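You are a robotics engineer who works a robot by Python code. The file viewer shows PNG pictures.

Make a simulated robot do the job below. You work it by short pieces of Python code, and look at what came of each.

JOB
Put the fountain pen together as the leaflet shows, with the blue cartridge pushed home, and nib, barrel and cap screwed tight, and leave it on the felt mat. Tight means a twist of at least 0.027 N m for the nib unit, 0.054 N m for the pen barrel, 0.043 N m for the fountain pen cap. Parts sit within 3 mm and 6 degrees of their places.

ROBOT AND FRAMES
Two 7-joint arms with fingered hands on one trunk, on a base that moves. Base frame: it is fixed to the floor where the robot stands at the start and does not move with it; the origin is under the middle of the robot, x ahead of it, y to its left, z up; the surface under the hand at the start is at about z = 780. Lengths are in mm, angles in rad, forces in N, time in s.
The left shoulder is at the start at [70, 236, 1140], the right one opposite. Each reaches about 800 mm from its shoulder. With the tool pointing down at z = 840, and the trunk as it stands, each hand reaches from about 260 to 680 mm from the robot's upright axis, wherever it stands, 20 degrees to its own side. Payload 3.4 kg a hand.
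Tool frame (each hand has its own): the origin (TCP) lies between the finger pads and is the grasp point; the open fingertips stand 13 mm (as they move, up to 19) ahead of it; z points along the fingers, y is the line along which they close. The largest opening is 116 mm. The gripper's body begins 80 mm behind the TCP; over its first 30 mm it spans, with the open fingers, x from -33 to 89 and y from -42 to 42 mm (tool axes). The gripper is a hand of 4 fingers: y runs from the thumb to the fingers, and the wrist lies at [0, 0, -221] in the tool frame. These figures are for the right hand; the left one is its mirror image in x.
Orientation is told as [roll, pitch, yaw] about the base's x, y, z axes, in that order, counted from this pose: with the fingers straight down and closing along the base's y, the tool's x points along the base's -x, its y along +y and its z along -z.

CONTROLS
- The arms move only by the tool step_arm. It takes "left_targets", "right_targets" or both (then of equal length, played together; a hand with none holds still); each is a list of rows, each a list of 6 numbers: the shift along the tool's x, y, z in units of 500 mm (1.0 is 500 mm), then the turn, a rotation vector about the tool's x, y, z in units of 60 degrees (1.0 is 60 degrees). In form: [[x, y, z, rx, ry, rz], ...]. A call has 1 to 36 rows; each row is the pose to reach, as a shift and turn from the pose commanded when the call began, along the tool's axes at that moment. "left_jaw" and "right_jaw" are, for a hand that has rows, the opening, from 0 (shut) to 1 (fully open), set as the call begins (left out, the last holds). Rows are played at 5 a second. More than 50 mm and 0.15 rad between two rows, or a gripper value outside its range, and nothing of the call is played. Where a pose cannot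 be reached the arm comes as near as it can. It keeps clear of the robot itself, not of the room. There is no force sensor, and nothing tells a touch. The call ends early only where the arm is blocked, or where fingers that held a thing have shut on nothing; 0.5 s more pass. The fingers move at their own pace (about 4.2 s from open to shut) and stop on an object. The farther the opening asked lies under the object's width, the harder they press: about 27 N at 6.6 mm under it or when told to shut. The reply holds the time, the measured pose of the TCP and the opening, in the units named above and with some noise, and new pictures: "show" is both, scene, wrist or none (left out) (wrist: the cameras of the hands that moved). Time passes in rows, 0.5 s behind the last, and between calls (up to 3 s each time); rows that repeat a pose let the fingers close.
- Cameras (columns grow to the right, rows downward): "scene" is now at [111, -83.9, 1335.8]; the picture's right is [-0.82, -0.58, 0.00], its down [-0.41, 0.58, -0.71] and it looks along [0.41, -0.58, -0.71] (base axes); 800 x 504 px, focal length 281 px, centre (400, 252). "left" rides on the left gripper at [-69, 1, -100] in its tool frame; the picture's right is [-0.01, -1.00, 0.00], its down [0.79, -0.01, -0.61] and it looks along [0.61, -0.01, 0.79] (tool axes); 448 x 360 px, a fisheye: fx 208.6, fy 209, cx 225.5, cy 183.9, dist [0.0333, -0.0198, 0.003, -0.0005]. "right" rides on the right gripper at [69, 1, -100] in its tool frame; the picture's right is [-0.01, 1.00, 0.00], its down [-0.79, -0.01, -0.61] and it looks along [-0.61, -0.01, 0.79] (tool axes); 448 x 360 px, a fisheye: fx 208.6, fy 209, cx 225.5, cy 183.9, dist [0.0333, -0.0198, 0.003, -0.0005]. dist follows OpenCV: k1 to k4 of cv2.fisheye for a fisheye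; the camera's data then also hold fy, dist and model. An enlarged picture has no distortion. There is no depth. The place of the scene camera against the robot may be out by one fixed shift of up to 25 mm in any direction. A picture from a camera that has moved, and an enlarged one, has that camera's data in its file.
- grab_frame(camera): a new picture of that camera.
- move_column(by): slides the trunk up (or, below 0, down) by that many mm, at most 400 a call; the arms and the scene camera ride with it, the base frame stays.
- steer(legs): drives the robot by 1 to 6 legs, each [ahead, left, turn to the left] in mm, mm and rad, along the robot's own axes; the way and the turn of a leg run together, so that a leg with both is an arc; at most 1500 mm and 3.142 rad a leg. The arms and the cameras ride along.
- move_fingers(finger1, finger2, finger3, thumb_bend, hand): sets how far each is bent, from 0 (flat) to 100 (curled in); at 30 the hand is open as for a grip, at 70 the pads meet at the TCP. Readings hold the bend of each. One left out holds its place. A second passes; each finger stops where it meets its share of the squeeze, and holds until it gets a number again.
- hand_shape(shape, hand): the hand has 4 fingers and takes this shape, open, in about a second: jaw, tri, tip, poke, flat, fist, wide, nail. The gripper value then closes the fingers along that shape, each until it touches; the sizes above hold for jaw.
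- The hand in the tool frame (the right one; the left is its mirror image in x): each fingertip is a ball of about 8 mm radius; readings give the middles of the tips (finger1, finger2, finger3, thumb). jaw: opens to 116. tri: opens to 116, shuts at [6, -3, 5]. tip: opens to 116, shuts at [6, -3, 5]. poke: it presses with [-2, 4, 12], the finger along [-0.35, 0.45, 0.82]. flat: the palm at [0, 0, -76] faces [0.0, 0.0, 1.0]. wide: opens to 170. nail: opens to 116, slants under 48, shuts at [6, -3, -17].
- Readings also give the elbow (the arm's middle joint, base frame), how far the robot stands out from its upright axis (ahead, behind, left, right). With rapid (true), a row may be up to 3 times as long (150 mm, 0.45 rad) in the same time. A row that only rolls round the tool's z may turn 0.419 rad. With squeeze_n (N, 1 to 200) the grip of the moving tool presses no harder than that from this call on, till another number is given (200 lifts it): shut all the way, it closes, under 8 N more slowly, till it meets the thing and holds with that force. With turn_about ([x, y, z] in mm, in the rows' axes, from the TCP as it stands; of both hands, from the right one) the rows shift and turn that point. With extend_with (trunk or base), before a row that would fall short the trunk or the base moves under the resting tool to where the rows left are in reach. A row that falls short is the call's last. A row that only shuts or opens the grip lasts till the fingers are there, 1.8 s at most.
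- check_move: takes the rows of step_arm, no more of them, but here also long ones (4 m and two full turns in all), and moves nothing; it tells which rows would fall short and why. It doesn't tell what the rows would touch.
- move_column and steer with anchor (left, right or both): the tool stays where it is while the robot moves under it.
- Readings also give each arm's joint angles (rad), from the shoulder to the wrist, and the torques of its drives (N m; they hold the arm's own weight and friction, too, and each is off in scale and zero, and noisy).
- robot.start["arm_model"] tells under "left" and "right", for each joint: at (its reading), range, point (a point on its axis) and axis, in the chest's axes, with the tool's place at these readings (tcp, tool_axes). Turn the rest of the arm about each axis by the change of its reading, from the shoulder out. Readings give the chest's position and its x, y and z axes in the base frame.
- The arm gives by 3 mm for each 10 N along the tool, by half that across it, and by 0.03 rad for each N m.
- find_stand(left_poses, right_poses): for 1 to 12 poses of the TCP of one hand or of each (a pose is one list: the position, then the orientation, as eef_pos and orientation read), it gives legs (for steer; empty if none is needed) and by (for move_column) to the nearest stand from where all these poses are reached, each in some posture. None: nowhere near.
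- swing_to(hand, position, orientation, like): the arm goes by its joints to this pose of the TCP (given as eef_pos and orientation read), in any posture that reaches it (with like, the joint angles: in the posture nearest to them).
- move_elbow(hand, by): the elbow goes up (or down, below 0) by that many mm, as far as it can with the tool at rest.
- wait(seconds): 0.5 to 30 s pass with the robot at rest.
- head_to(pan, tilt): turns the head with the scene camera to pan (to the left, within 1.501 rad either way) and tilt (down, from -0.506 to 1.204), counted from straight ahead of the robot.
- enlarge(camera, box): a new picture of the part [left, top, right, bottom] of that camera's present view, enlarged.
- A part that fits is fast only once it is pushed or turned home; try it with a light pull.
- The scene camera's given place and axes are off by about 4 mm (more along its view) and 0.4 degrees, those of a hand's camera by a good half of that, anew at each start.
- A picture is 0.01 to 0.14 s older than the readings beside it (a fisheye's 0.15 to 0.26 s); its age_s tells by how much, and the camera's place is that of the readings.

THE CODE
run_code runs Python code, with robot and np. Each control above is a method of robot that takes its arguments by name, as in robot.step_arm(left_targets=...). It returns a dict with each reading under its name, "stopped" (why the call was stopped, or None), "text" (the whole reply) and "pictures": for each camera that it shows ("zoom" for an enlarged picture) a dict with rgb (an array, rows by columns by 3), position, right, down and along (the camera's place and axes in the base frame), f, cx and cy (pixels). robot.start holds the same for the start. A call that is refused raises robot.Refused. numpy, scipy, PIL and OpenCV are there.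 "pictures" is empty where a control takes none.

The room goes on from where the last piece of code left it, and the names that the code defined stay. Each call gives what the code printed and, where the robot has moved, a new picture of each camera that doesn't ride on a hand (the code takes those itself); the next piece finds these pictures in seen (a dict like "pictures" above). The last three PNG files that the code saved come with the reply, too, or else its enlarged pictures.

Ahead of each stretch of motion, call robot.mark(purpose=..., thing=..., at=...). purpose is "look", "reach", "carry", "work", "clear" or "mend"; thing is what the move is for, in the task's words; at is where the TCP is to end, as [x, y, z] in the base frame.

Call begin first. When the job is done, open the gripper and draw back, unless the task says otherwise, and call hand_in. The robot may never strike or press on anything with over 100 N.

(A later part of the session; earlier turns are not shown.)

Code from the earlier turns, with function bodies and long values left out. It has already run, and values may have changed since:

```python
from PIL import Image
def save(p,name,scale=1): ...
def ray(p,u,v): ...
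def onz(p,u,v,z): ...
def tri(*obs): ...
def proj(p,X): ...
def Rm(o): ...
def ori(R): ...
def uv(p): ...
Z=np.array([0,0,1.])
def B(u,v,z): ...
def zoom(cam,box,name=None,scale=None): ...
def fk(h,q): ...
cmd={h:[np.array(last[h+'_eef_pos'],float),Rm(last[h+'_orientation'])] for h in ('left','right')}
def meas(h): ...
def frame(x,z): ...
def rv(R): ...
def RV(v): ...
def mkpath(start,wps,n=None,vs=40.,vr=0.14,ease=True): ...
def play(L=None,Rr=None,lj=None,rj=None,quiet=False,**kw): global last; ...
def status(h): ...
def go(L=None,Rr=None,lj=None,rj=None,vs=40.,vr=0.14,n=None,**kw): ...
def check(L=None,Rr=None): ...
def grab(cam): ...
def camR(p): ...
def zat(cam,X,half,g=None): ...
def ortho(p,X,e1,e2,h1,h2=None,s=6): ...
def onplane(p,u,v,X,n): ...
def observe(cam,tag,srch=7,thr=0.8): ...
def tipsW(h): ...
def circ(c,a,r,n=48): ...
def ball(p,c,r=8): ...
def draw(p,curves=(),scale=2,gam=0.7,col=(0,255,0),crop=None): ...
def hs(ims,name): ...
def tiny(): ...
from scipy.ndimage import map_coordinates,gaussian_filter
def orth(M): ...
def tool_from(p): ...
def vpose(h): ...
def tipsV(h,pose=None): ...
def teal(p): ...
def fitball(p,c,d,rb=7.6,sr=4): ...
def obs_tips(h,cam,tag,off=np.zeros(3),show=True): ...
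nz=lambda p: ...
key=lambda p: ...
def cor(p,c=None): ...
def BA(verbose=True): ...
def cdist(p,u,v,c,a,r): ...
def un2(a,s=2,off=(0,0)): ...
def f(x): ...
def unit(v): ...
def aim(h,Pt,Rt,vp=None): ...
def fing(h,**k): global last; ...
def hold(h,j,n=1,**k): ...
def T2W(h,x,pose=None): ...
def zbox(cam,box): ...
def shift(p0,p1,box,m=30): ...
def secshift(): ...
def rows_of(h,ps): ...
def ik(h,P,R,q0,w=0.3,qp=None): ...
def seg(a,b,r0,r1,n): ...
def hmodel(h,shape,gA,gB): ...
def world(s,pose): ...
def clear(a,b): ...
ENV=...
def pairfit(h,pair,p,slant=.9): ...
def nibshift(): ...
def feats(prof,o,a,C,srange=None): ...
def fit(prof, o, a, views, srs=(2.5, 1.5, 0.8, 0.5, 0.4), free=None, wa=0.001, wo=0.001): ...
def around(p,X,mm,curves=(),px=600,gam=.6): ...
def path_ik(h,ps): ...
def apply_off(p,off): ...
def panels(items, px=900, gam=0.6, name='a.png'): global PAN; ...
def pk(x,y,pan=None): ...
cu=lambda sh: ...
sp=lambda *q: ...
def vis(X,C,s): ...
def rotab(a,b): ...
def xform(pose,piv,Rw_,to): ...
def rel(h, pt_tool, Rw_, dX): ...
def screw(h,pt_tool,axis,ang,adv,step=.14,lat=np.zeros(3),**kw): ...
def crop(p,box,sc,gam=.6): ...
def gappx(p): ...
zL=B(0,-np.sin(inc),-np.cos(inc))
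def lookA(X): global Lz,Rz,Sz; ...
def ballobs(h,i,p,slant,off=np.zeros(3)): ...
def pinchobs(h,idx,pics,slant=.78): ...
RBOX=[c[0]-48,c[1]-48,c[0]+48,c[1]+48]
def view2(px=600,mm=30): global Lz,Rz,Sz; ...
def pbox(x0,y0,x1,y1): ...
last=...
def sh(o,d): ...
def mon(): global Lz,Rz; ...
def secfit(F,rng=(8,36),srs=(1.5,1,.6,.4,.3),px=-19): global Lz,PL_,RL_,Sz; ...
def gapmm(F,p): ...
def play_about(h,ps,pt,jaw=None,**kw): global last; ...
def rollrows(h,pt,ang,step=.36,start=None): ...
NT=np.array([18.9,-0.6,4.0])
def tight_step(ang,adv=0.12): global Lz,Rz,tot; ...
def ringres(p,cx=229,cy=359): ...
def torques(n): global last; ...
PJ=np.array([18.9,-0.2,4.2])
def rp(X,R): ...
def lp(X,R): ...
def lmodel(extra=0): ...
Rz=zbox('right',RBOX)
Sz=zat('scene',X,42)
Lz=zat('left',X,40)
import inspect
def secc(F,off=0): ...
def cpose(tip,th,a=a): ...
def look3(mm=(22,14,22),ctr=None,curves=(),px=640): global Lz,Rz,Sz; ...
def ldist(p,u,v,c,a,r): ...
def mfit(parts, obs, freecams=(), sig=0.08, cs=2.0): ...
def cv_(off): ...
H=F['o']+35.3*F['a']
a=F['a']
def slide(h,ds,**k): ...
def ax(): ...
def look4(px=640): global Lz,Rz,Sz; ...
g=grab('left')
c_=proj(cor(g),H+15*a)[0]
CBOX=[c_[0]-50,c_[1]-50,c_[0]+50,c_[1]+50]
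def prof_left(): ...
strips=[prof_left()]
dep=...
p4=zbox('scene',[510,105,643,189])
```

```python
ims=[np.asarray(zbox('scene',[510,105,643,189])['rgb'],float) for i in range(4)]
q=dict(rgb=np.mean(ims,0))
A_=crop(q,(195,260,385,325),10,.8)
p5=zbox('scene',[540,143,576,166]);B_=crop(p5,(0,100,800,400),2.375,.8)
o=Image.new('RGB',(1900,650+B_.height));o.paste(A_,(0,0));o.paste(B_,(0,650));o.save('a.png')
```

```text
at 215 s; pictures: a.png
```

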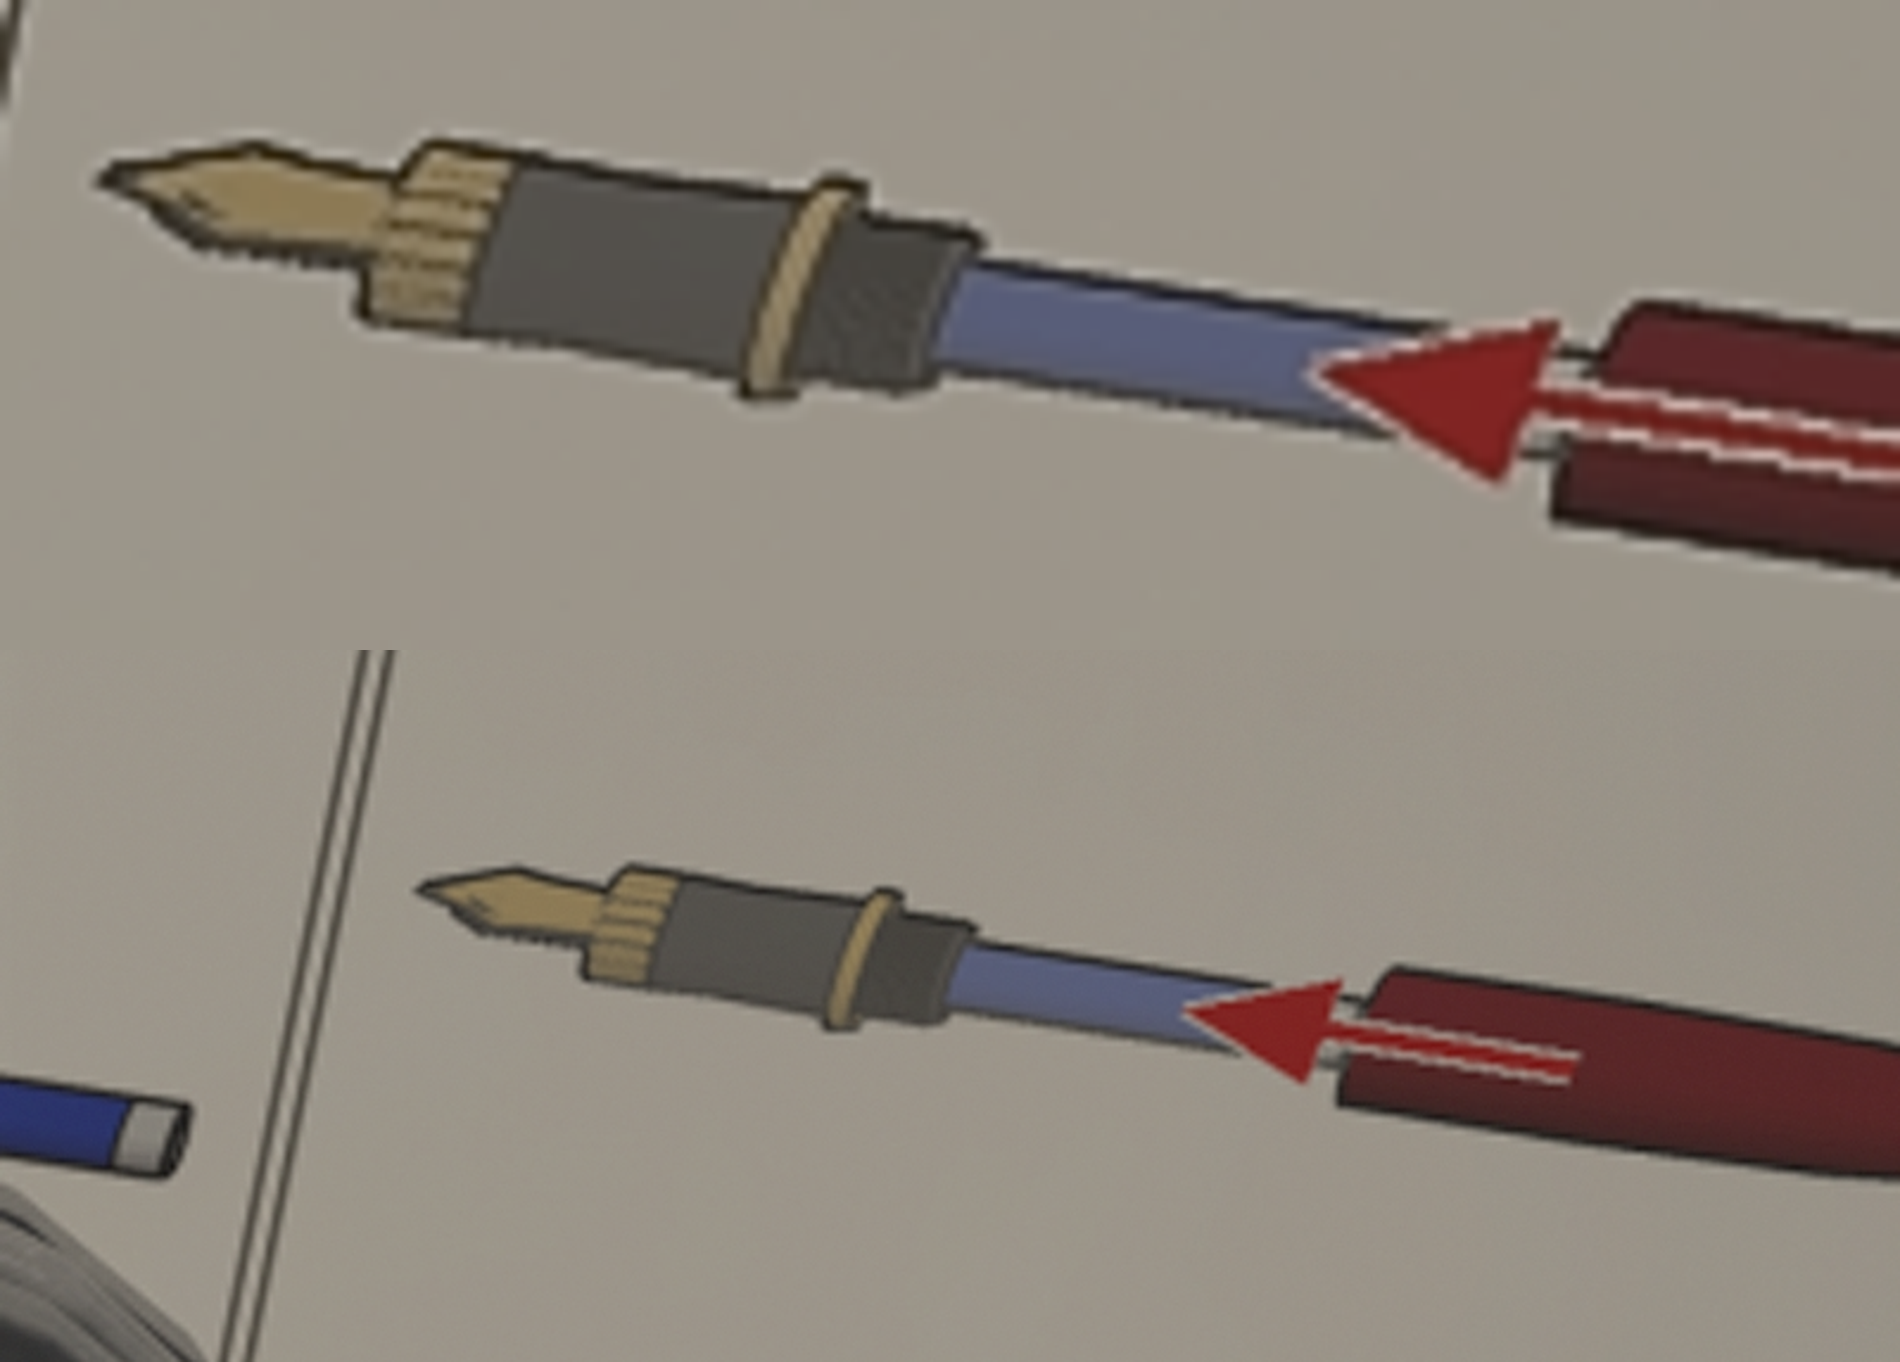

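```python
strips=strips[-1:]
slide('right',[-a*2,-a*4,-a*6],quiet=True);dep+=6
print(dep,'L',last['left_joint torques'],'R',last['right_joint torques'],last['left_fingertips'][0],last['left_fingertips'][3]);strips.append(prof_left())
Image.fromarray(np.vstack(strips)).resize((1700,402*len(strips))).save('b.png')
look4()
```

```text
31.5 L [12.53, 0.28, 7.07, -0.3, 0.65, -0.56, 0.09] R [14.89, 0.13, 8.63, 1.13, 0.15, 0.32, -0.01] [-18.9, 9.1, 2.9] [-18.7, -11.6, 4.7]
at 216 s; pictures: scene, b.png, a.png
```

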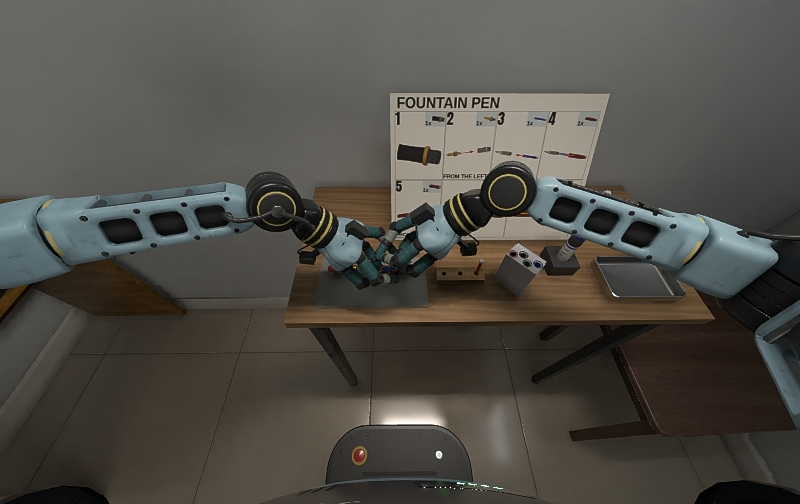

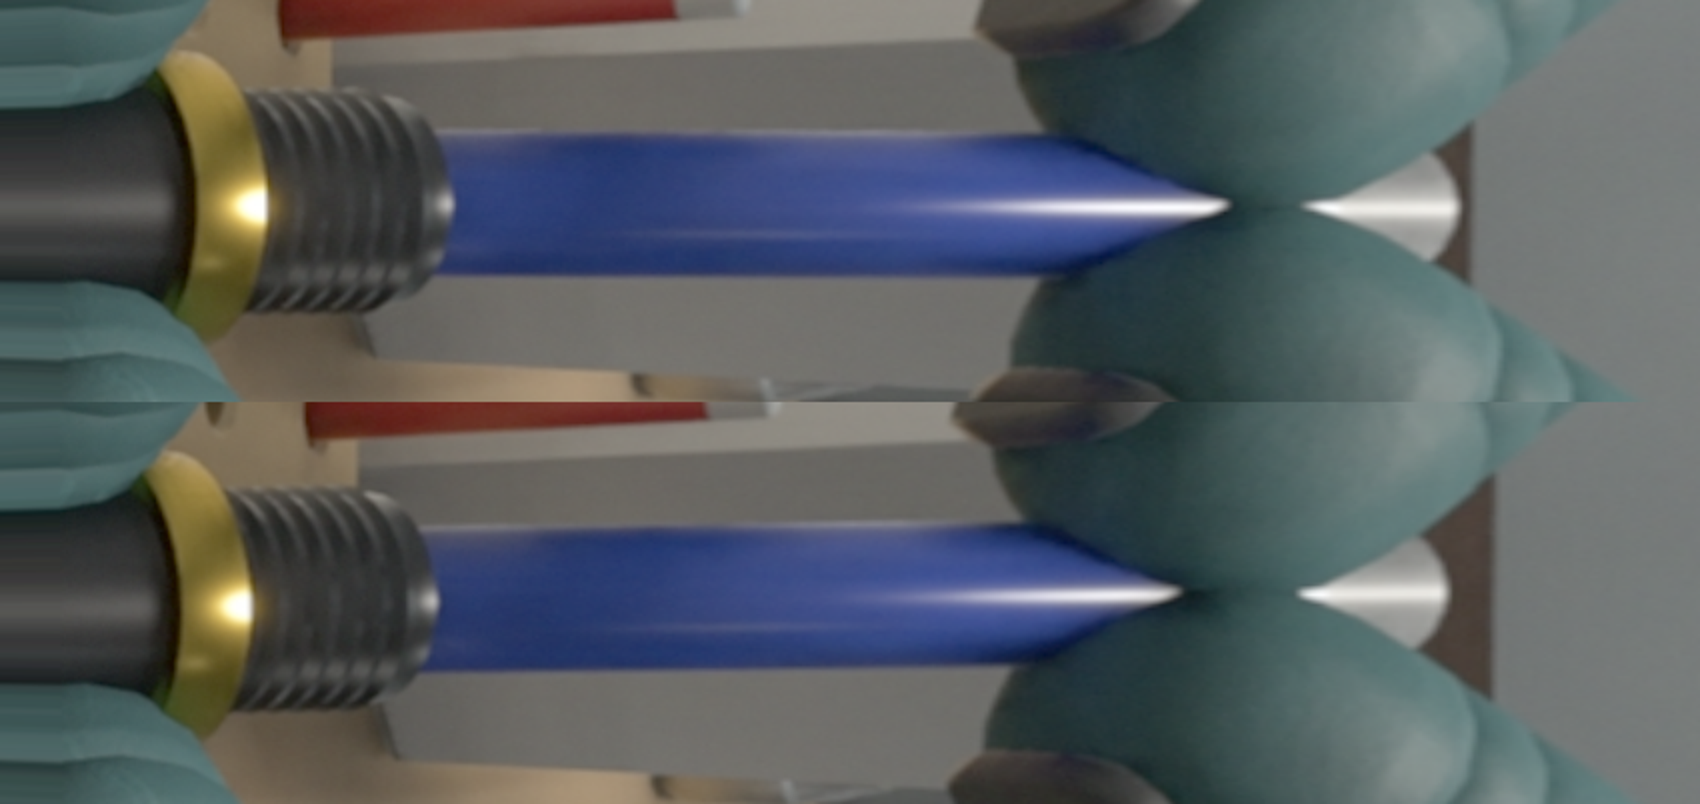

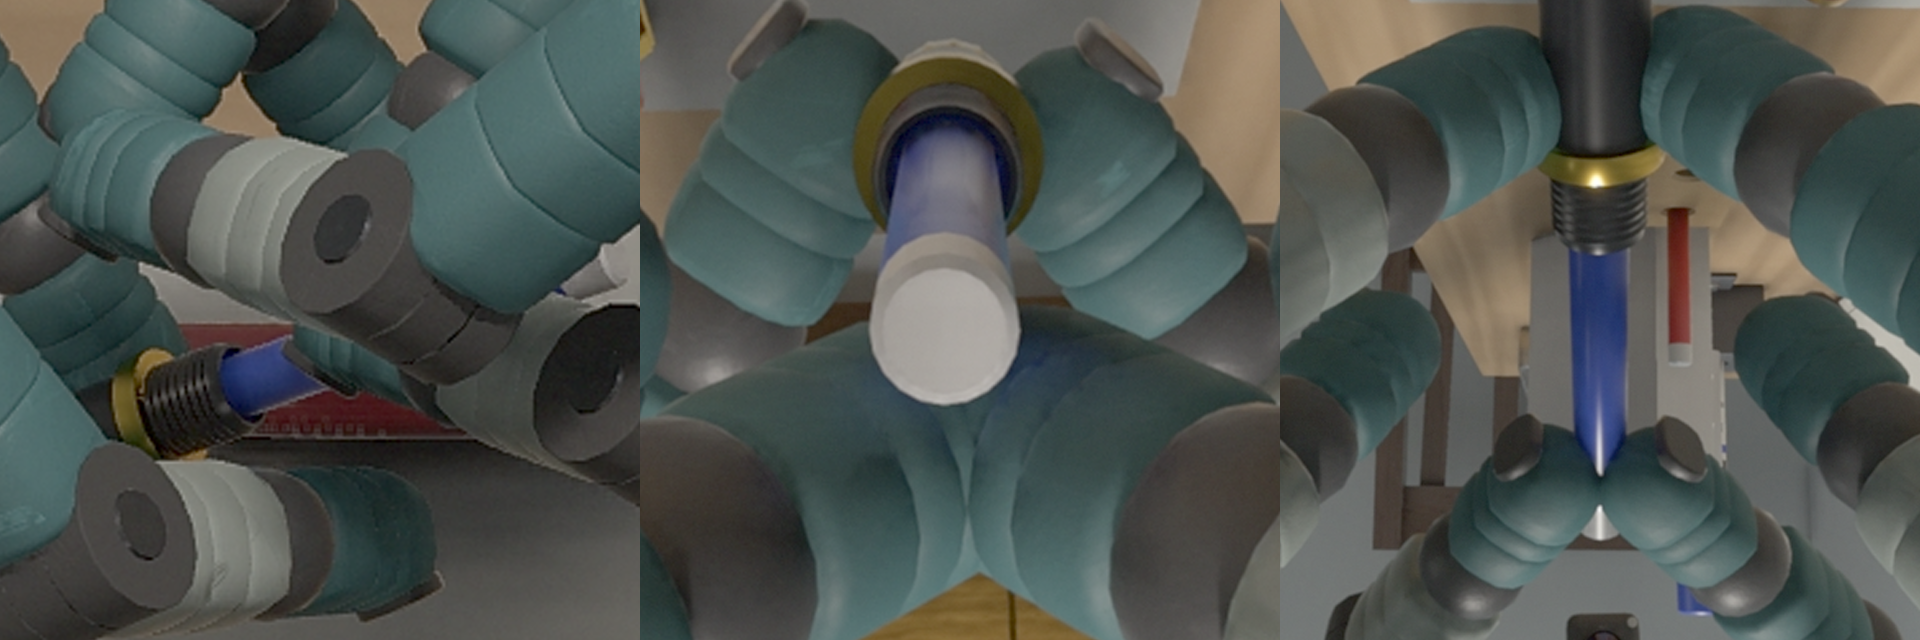

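```python
strips.append(prof_left());Image.fromarray(np.vstack(strips)).resize((1700,402*len(strips))).save('b.png')
look4();g=robot.grab_frame(camera='left');print(g['text'][:1500])
```

```text
taken
at 216 s; pictures: b.png, a.png
```

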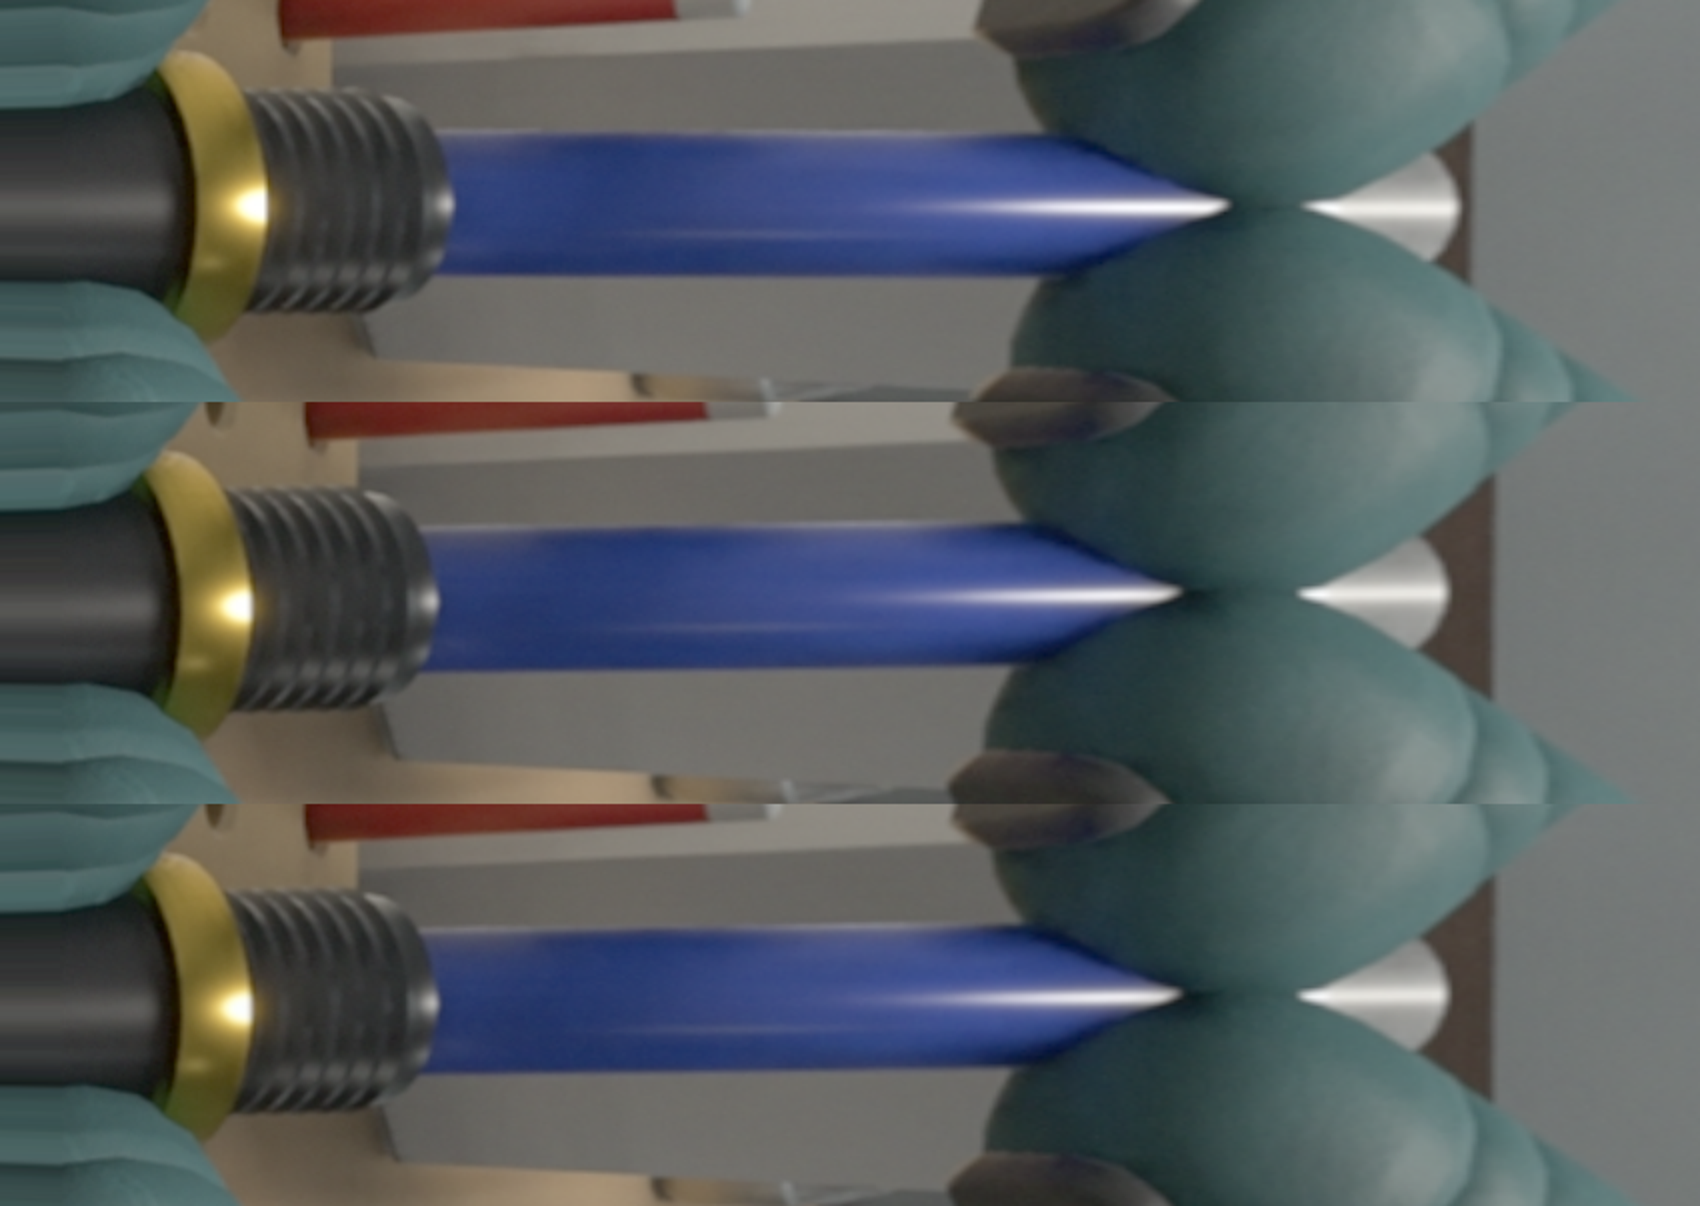

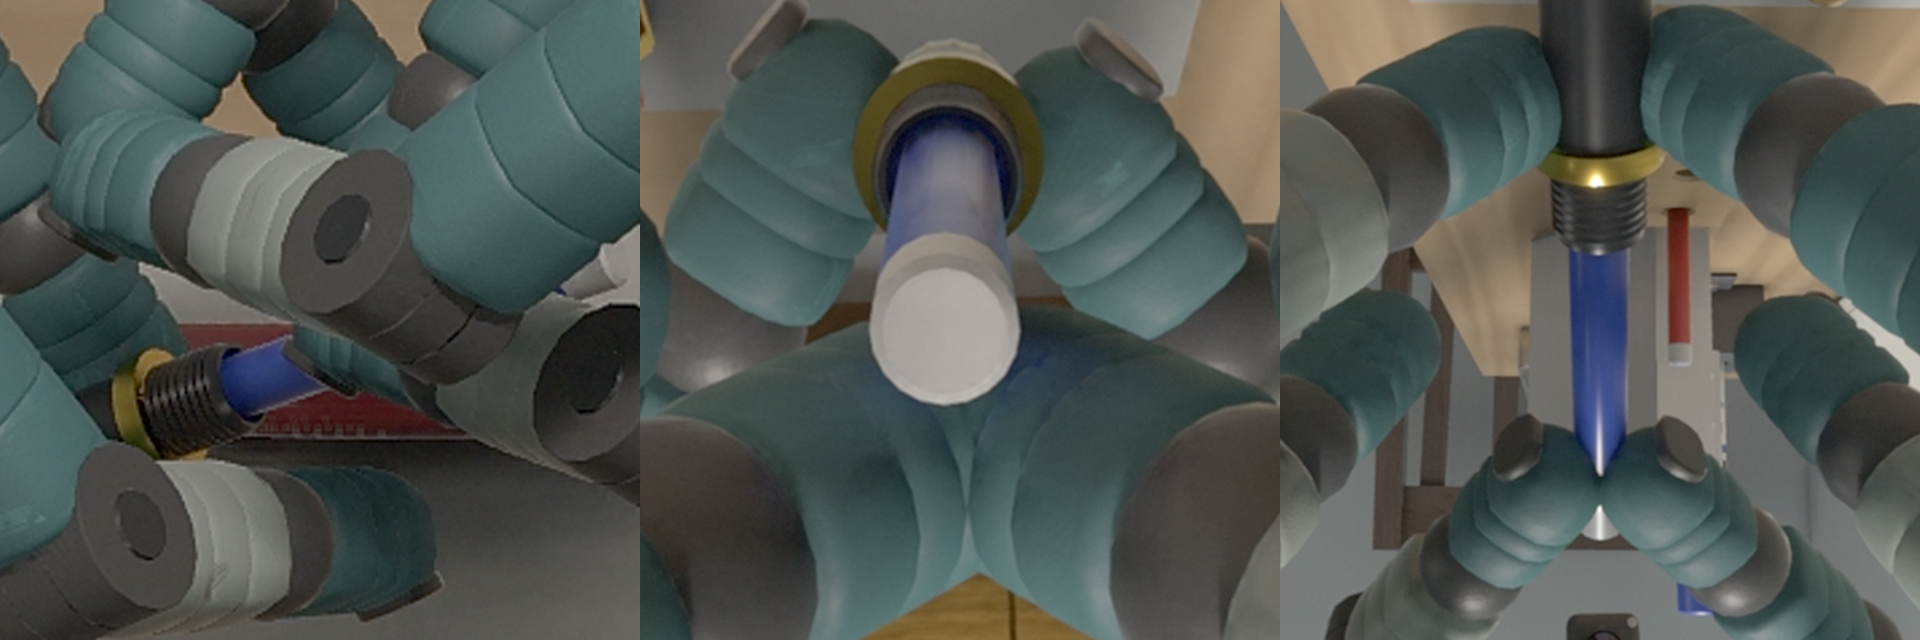

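```python
print([(c,grab(c).get('age_s')) for c in ('scene','left','right')])
robot.mark(purpose='mend',thing='blue cartridge',at=list(map(float,cmd['right'][0]+20*a)))
slide('right',[a*4,a*10,a*16,a*19.5,a*20],rj=26);status('left')
print([(c,grab(c).get('age_s')) for c in ('scene','left','right')])
strips=[prof_left()];Image.fromarray(np.vstack(strips)).resize((1700,402*len(strips))).save('b.png')
look4()
```

```text
[('scene', 0.025), ('left', 0.232), ('right', 0.181)]
right t 217.5 pos [ 572.051 -384.918  913.1  ] err [0.103 1.325 0.37 ] [-0.004 -0.002  0.006] gap 26.3 bend [61.0, 61.0, 61.0, 60.0] 
  tips [[19.0, 21.0, 5.6], [-19.1, 20.1, 5.3], [-19.1, -21.5, 4.5], [17.9, -22.2, 4.6]] 
  q [1.154, 0.813, -1.339, 1.934, 1.796, -0.911, -2.253] tau [15.39, 0.52, 8.76, 1.11, 0.27, 0.3, 0.11]
left t 217.5 pos [ 569.156 -362.148  868.7  ] err [-1.244  0.286 -1.041] [ 0.002 -0.     0.002] gap 6.2 bend [70.0, 57.0, 56.0, 69.0] 
  tips [[-18.9, 9.1, 2.9], [19.6, 25.7, 5.0], [19.1, -29.5, 4.7], [-18.7, -11.6, 4.7]] 
  q [1.393, 0.867, -1.689, 1.976, -1.389, 0.773, 0.941] tau [11.88, 1.13, 6.5, -0.14, 0.53, -0.45, 0.07]
[('scene', 0.039), ('left', 0.212), ('right', 0.161)]
at 218 s; pictures: scene, b.png, a.png
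```

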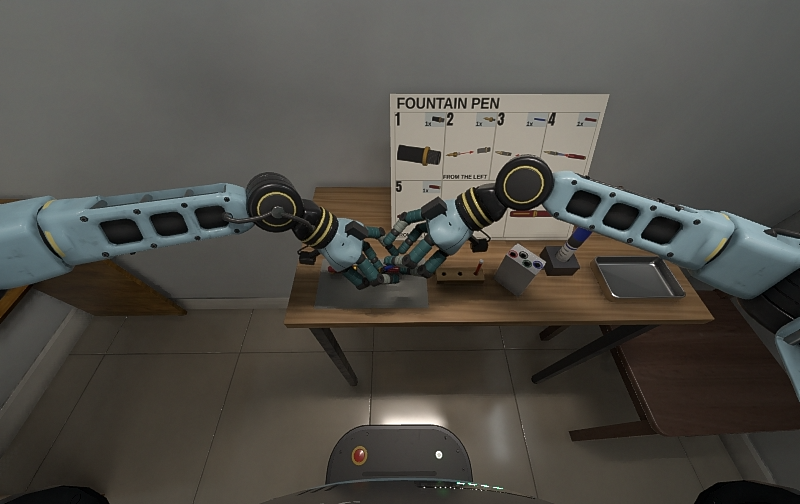

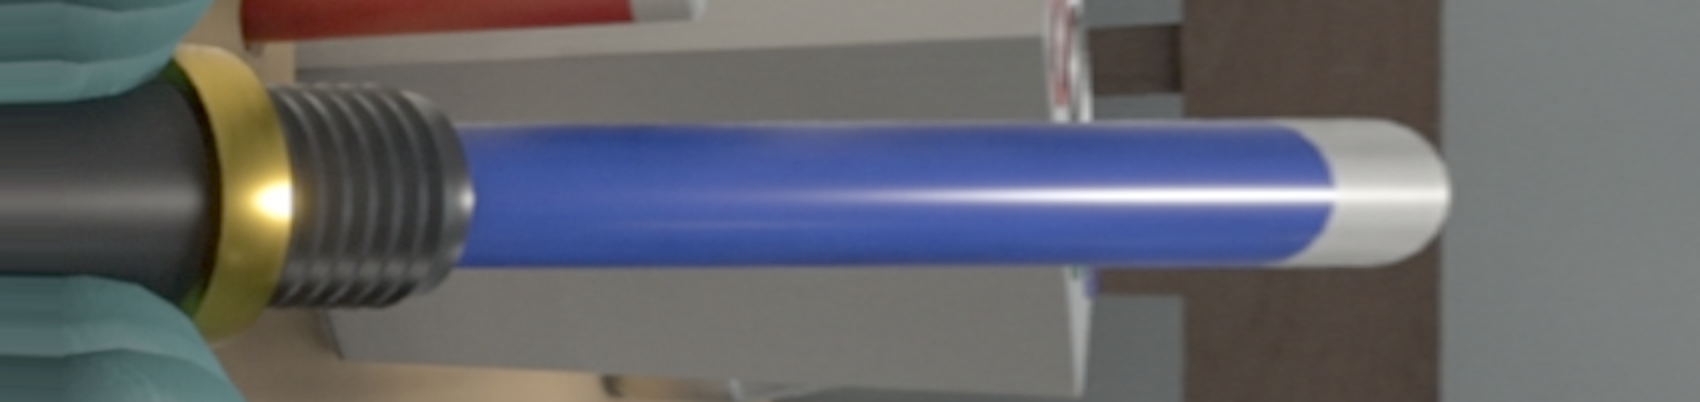

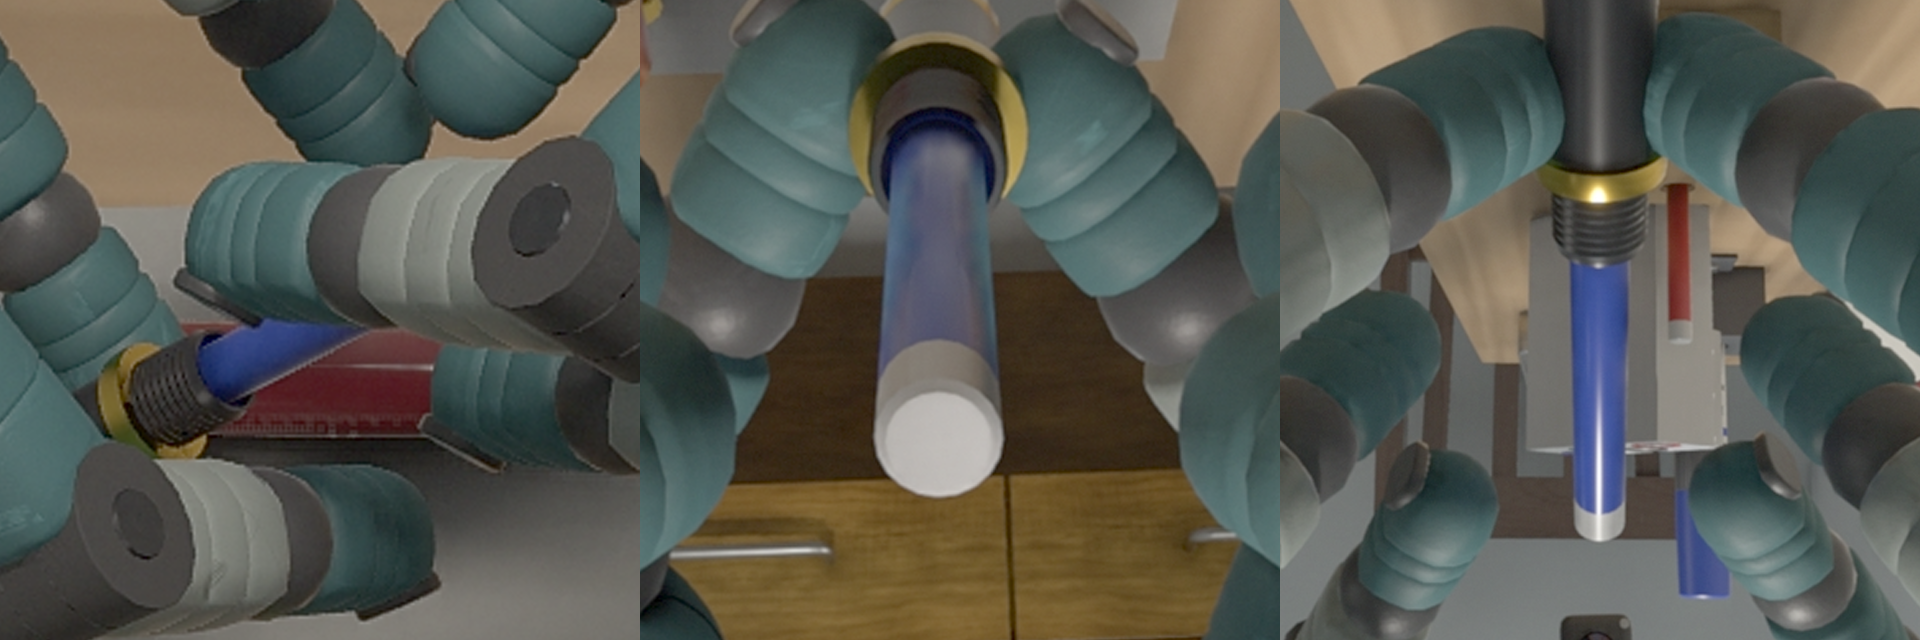

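```python
d=cmd['right'][1]@np.array([1.4,-2.3,1.0])
robot.mark(purpose='work',thing='blue cartridge',at=list(map(float,cmd['right'][0]+d+3.5*a)))
slide('right',[d*.7,d],quiet=True)
hold('right',0,squeeze_n=12);print(last['left_joint torques'])
s0_=prof_left()
slide('right',[a*1.5,a*3,a*3.5]);print(last['left_joint torques'])
strips+=[s0_,prof_left()];Image.fromarray(np.vstack(strips)).resize((1700,402*len(strips))).save('b.png')
look4()
```

```text
right t 219.9 pos [ 573.337 -385.134  912.1  ] err [-0.864  1.236  1.147] [-0.004 -0.005  0.006] gap 0.5 bend [69.0, 71.0, 72.0, 69.0] 
  tips [[19.2, 9.9, 3.5], [-18.9, 5.4, 5.2], [-19.0, -4.6, 4.5], [17.0, -7.7, 3.7]] 
  q [1.152, 0.808, -1.339, 1.922, 1.798, -0.913, -2.262] tau [15.08, 0.29, 9.2, 1.04, 0.25, 0.37, 0.06]
[11.54, 1.07, 6.29, -0.14, 0.51, -0.33, 0.05]
right t 220.7 pos [ 573.974 -386.385  912.4  ] err [-0.305  2.578 -0.903] [-0.004 -0.005  0.006] gap 0.4 bend [69.0, 71.0, 72.0, 69.0] 
  tips [[19.2, 9.9, 3.5], [-18.9, 5.4, 5.2], [-19.0, -4.6, 4.5], [17.0, -7.7, 3.7]] 
  q [1.152, 0.812, -1.335, 1.925, 1.803, -0.915, -2.264] tau [16.03, 1.54, 10.45, 1.11, 0.25, 0.21, 0.01]
[11.51, 1.54, 5.28, -0.88, 0.2, 0.35, 0.07]
at 221 s; pictures: scene, b.png, a.png
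```

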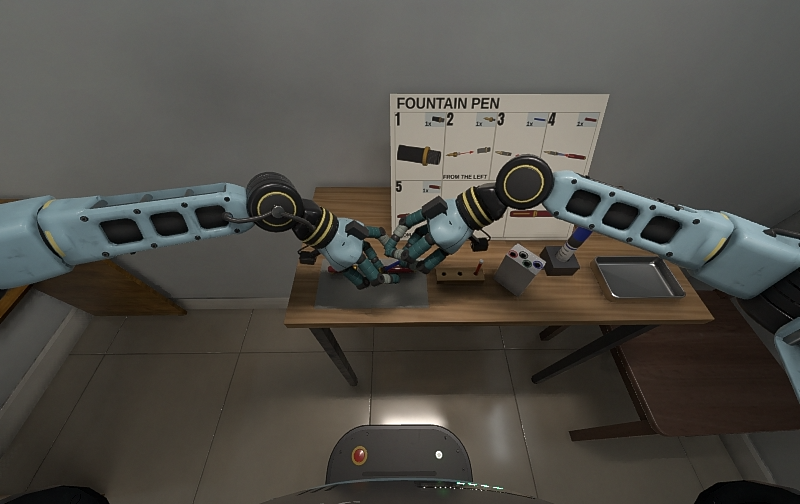

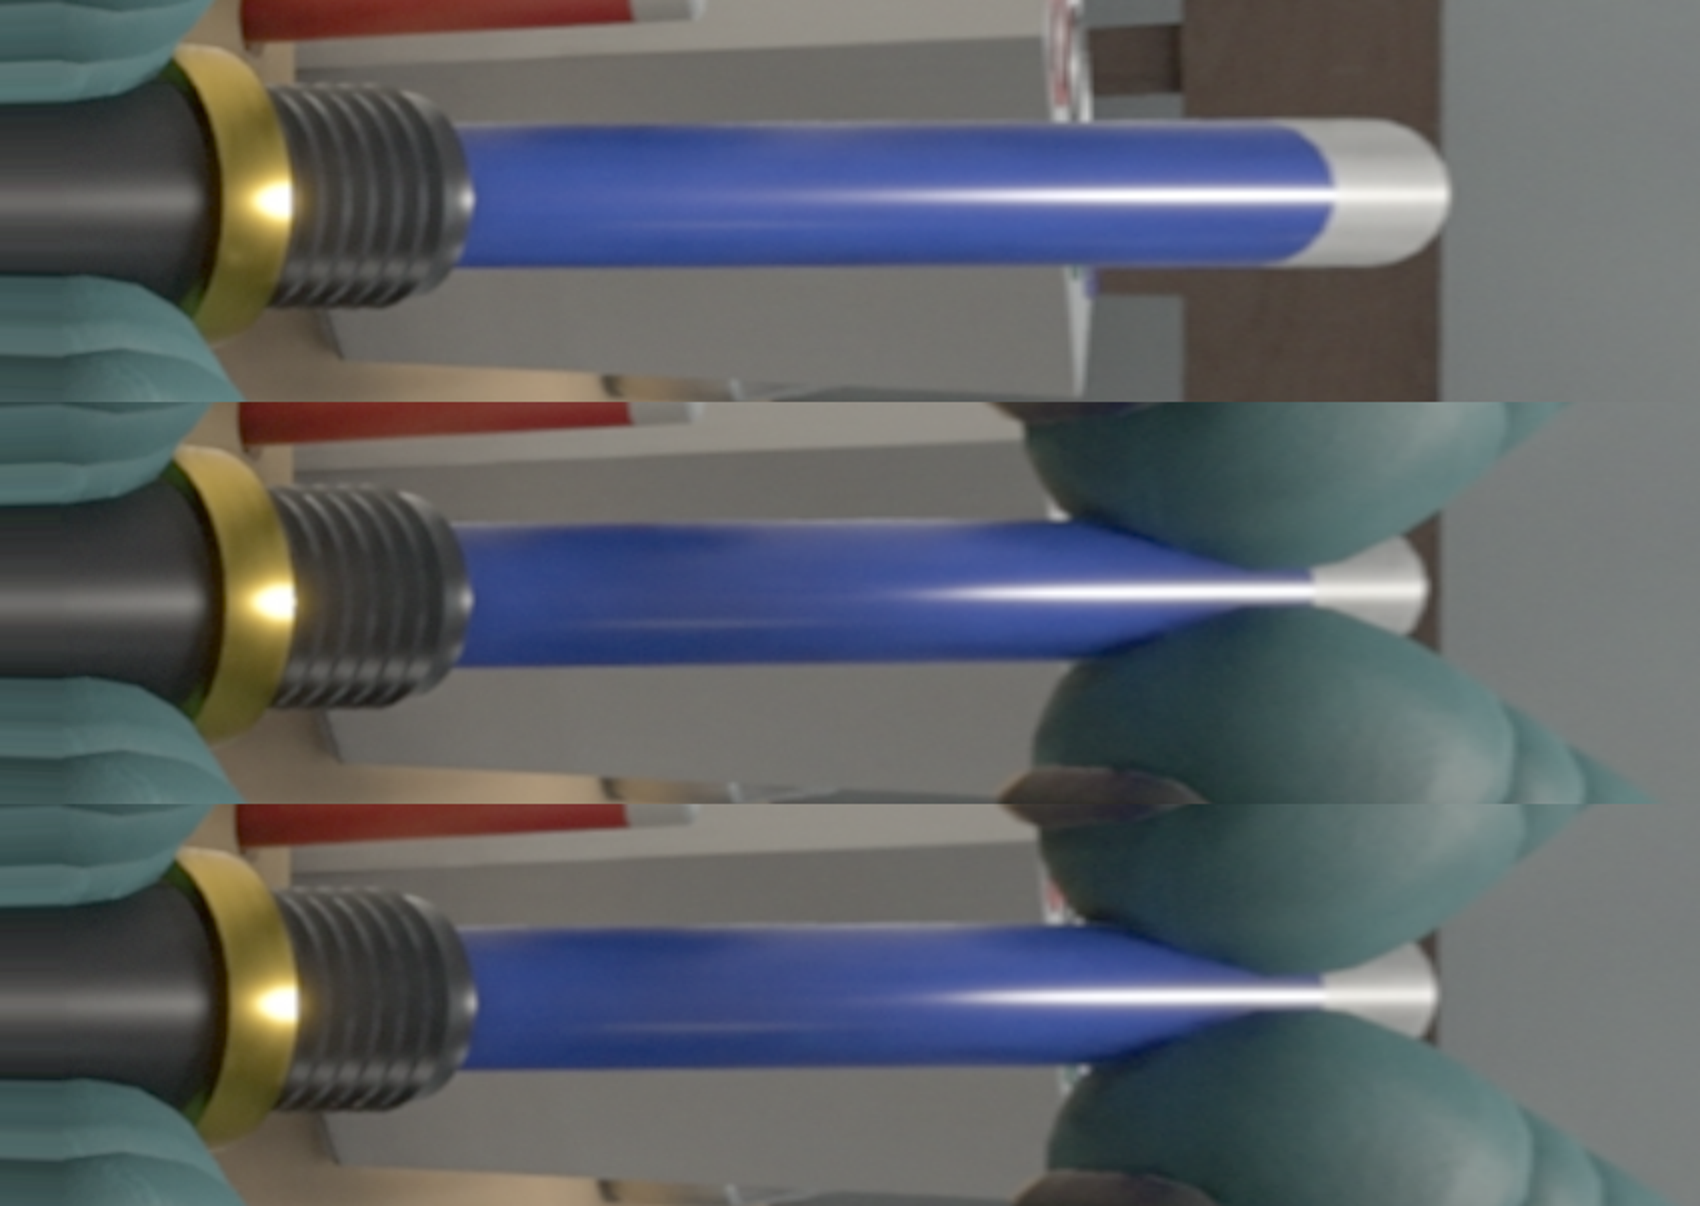

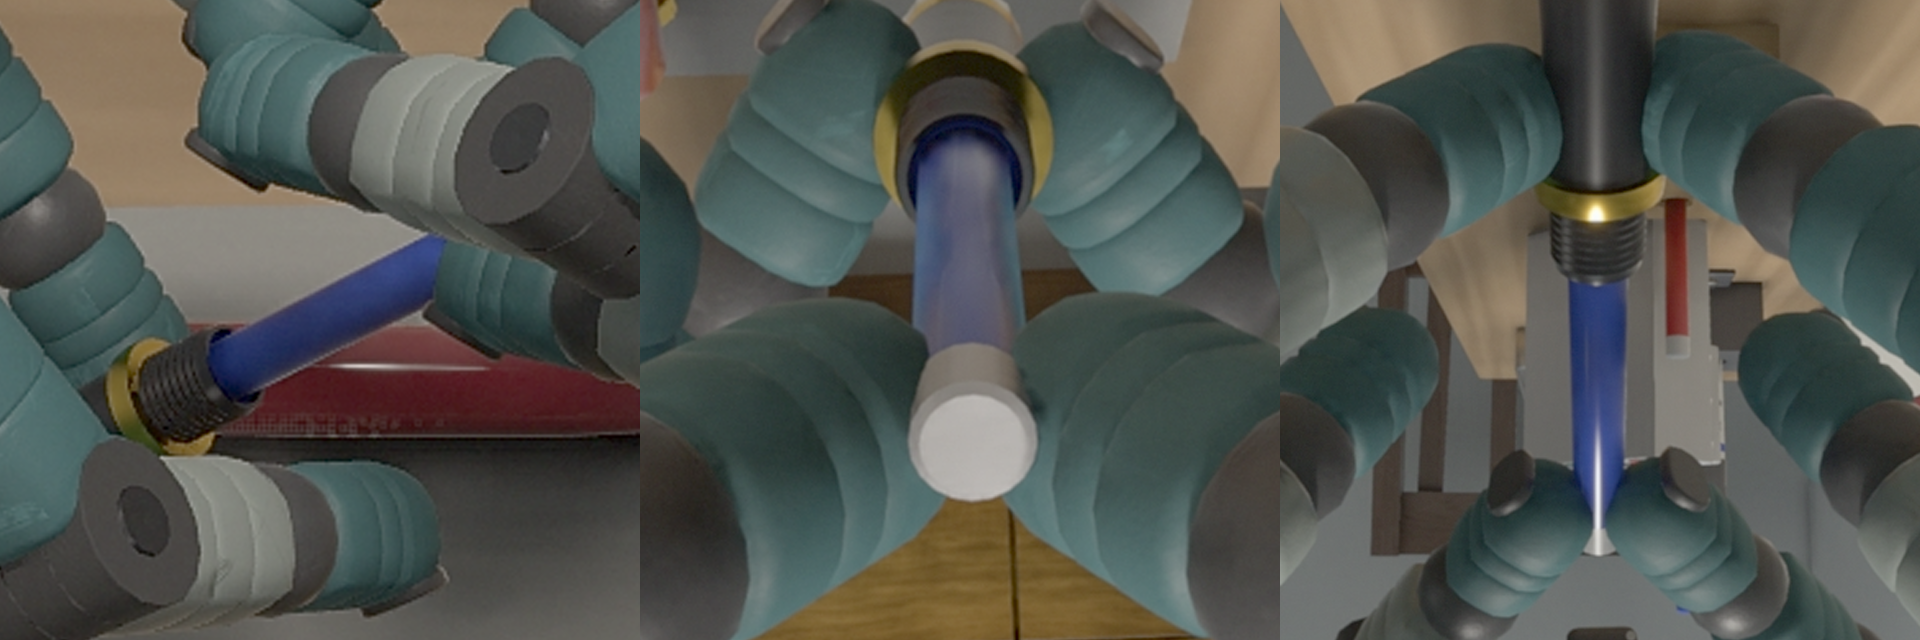

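```python
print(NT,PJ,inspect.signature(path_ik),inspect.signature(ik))
PL,RL=vpose('left')
def lmodel2(): return np.vstack([hmodel('left','jaw',9,42),np.array(seg((-67,-1,4),(0,-1,2),6,7,14)),np.array(seg((0,-1,2),(46,-2,0),3.6,3.6,12))])
Lw=world(lmodel2(),(PL,RL));Lh=world(hmodel('left','jaw',9,42),(PL,RL))
bm,be=B(619.2,-346.4,790),B(617.5,-426.5,790);bd=unit(bm-be)
for al in (45,50,55,60,65):
    r=np.radians(al);z=bd*np.cos(r)-Z*np.sin(r);Rp=frame(-Z,z);pin=bm-bd*68+Z*1;P=pin-Rp@np.array([19,0,-18.])
    w=world(hmodel('right','nail',26,26),(P,Rp));w2=world(hmodel('right','nail',13,0),(P,Rp))
    # mount
    bt=Rp.T@bd;mt=Rp.T@(bm-P)
    Rm_=frame(zL,-a);Rm_=rotab(Rm_@bt,-a)@Rm_;Pm=H-8*a-Rm_@mt
    print(al,'left',clear(w,Lw),{k:clear(w,ENV[k])[0] for k in('red','box')},'low',np.sort(w[50:,2]-w[50:,3])[:1].round(),'pairB',clear(w2[42:84],ENV['barrel'])[0],'mount',clear(world(hmodel('right','nail',30,30),(Pm,Rm_)),Lh))
tiny()
```

```text
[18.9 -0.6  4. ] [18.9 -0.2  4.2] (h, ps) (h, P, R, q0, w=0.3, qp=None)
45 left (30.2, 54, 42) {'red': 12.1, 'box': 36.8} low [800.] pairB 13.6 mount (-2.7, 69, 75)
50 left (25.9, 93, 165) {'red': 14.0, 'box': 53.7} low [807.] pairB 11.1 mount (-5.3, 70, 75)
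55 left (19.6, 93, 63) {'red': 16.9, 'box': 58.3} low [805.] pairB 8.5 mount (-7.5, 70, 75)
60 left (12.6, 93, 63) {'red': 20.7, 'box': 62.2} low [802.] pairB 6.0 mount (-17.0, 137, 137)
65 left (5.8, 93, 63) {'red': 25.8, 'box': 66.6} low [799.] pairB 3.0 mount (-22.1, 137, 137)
at 221 s; pictures: t.png
```

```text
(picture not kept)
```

```python
for al in (42,45,50,55):
    r=np.radians(al);z=bd*np.cos(r)-Z*np.sin(r);Rp=frame(-Z,z);pin=bm-bd*68+Z*1;P=pin-Rp@PJ
    w=world(hmodel('right','jaw',26,26),(P,Rp));w2=world(hmodel('right','jaw',13,0),(P,Rp))
    bt=Rp.T@bd;mt=Rp.T@(bm-P)
    Rm_=frame(zL,-a);Rm_=rotab(Rm_@bt,-a)@Rm_;Pm=H-7*a-Rm_@mt
    print(al,'left',clear(w,Lw),{k:clear(w,ENV[k])[0] for k in('red','box')},'low',np.sort(w[84:,2]-w[84:,3])[:1].round(),'pairB',clear(w2[42:84],ENV['barrel'])[0],'mount',clear(world(hmodel('right','jaw',30,30),(Pm,Rm_)),Lh),clear(world(hmodel('right','jaw',10,0),(Pm,Rm_)),Lh))
    print('   q',ik('right',P,Rp,np.array(last['right_joint angles'])),ik('right',Pm,Rm_,np.array(last['right_joint angles'])))
Lb=zat('left',bm-bd*35,45)
panels([(Lb,bm-bd*35,30,[circ(bm-bd*s,bd,r) for s,r in ((0,7.5),(68,6.5),(80,5.5))])],px=900);
```

```text
42 left (35.0, 54, 42) {'red': -3.9, 'box': 32.2} low [809.] pairB 14.9 mount (5.3, 63, 69) (16.0, 70, 79)
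   q (array([ 0.976,  0.73 , -1.367,  1.631,  1.806, -0.802, -2.565]), np.float64(0.0003676716302795682)) (array([ 1.552,  0.404, -1.564,  1.765,  1.591, -1.476, -1.802]), np.float64(0.0004319427594480164))
45 left (33.0, 54, 42) {'red': -2.9, 'box': 37.6} low [815.] pairB 13.6 mount (3.9, 63, 69) (14.1, 70, 79)
   q (array([ 1.017,  0.718, -1.401,  1.641,  1.751, -0.818, -2.489]), np.float64(0.0002821416495104957)) (array([ 1.57 ,  0.363, -1.583,  1.736,  1.593, -1.512, -1.79 ]), np.float64(0.00045276039698167433))
50 left (29.9, 93, 165) {'red': 0.2, 'box': 41.5} low [825.] pairB 11.2 mount (1.6, 63, 69) (10.6, 71, 79)
   q (array([ 1.078,  0.691, -1.447,  1.652,  1.665, -0.859, -2.372]), np.float64(0.00018489163758303996)) (array([ 1.595,  0.294, -1.615,  1.683,  1.596, -1.57 , -1.774]), np.float64(0.0004909295950069284))
55 left (21.6, 93, 165) {'red': 5.6, 'box': 45.6} low [835.] pairB 8.6 mount (-0.8, 63, 68) (6.6, 75, 79)
   q (array([ 1.13 ,  0.655, -1.485,  1.653,  1.59 , -0.913, -2.27 ]), np.float64(0.00017567349631191357)) (array([ 1.615,  0.224, -1.646,  1.626,  1.601, -1.628, -1.764]), np.float64(0.0005349711315847396))
at 221 s; pictures: a.png
```

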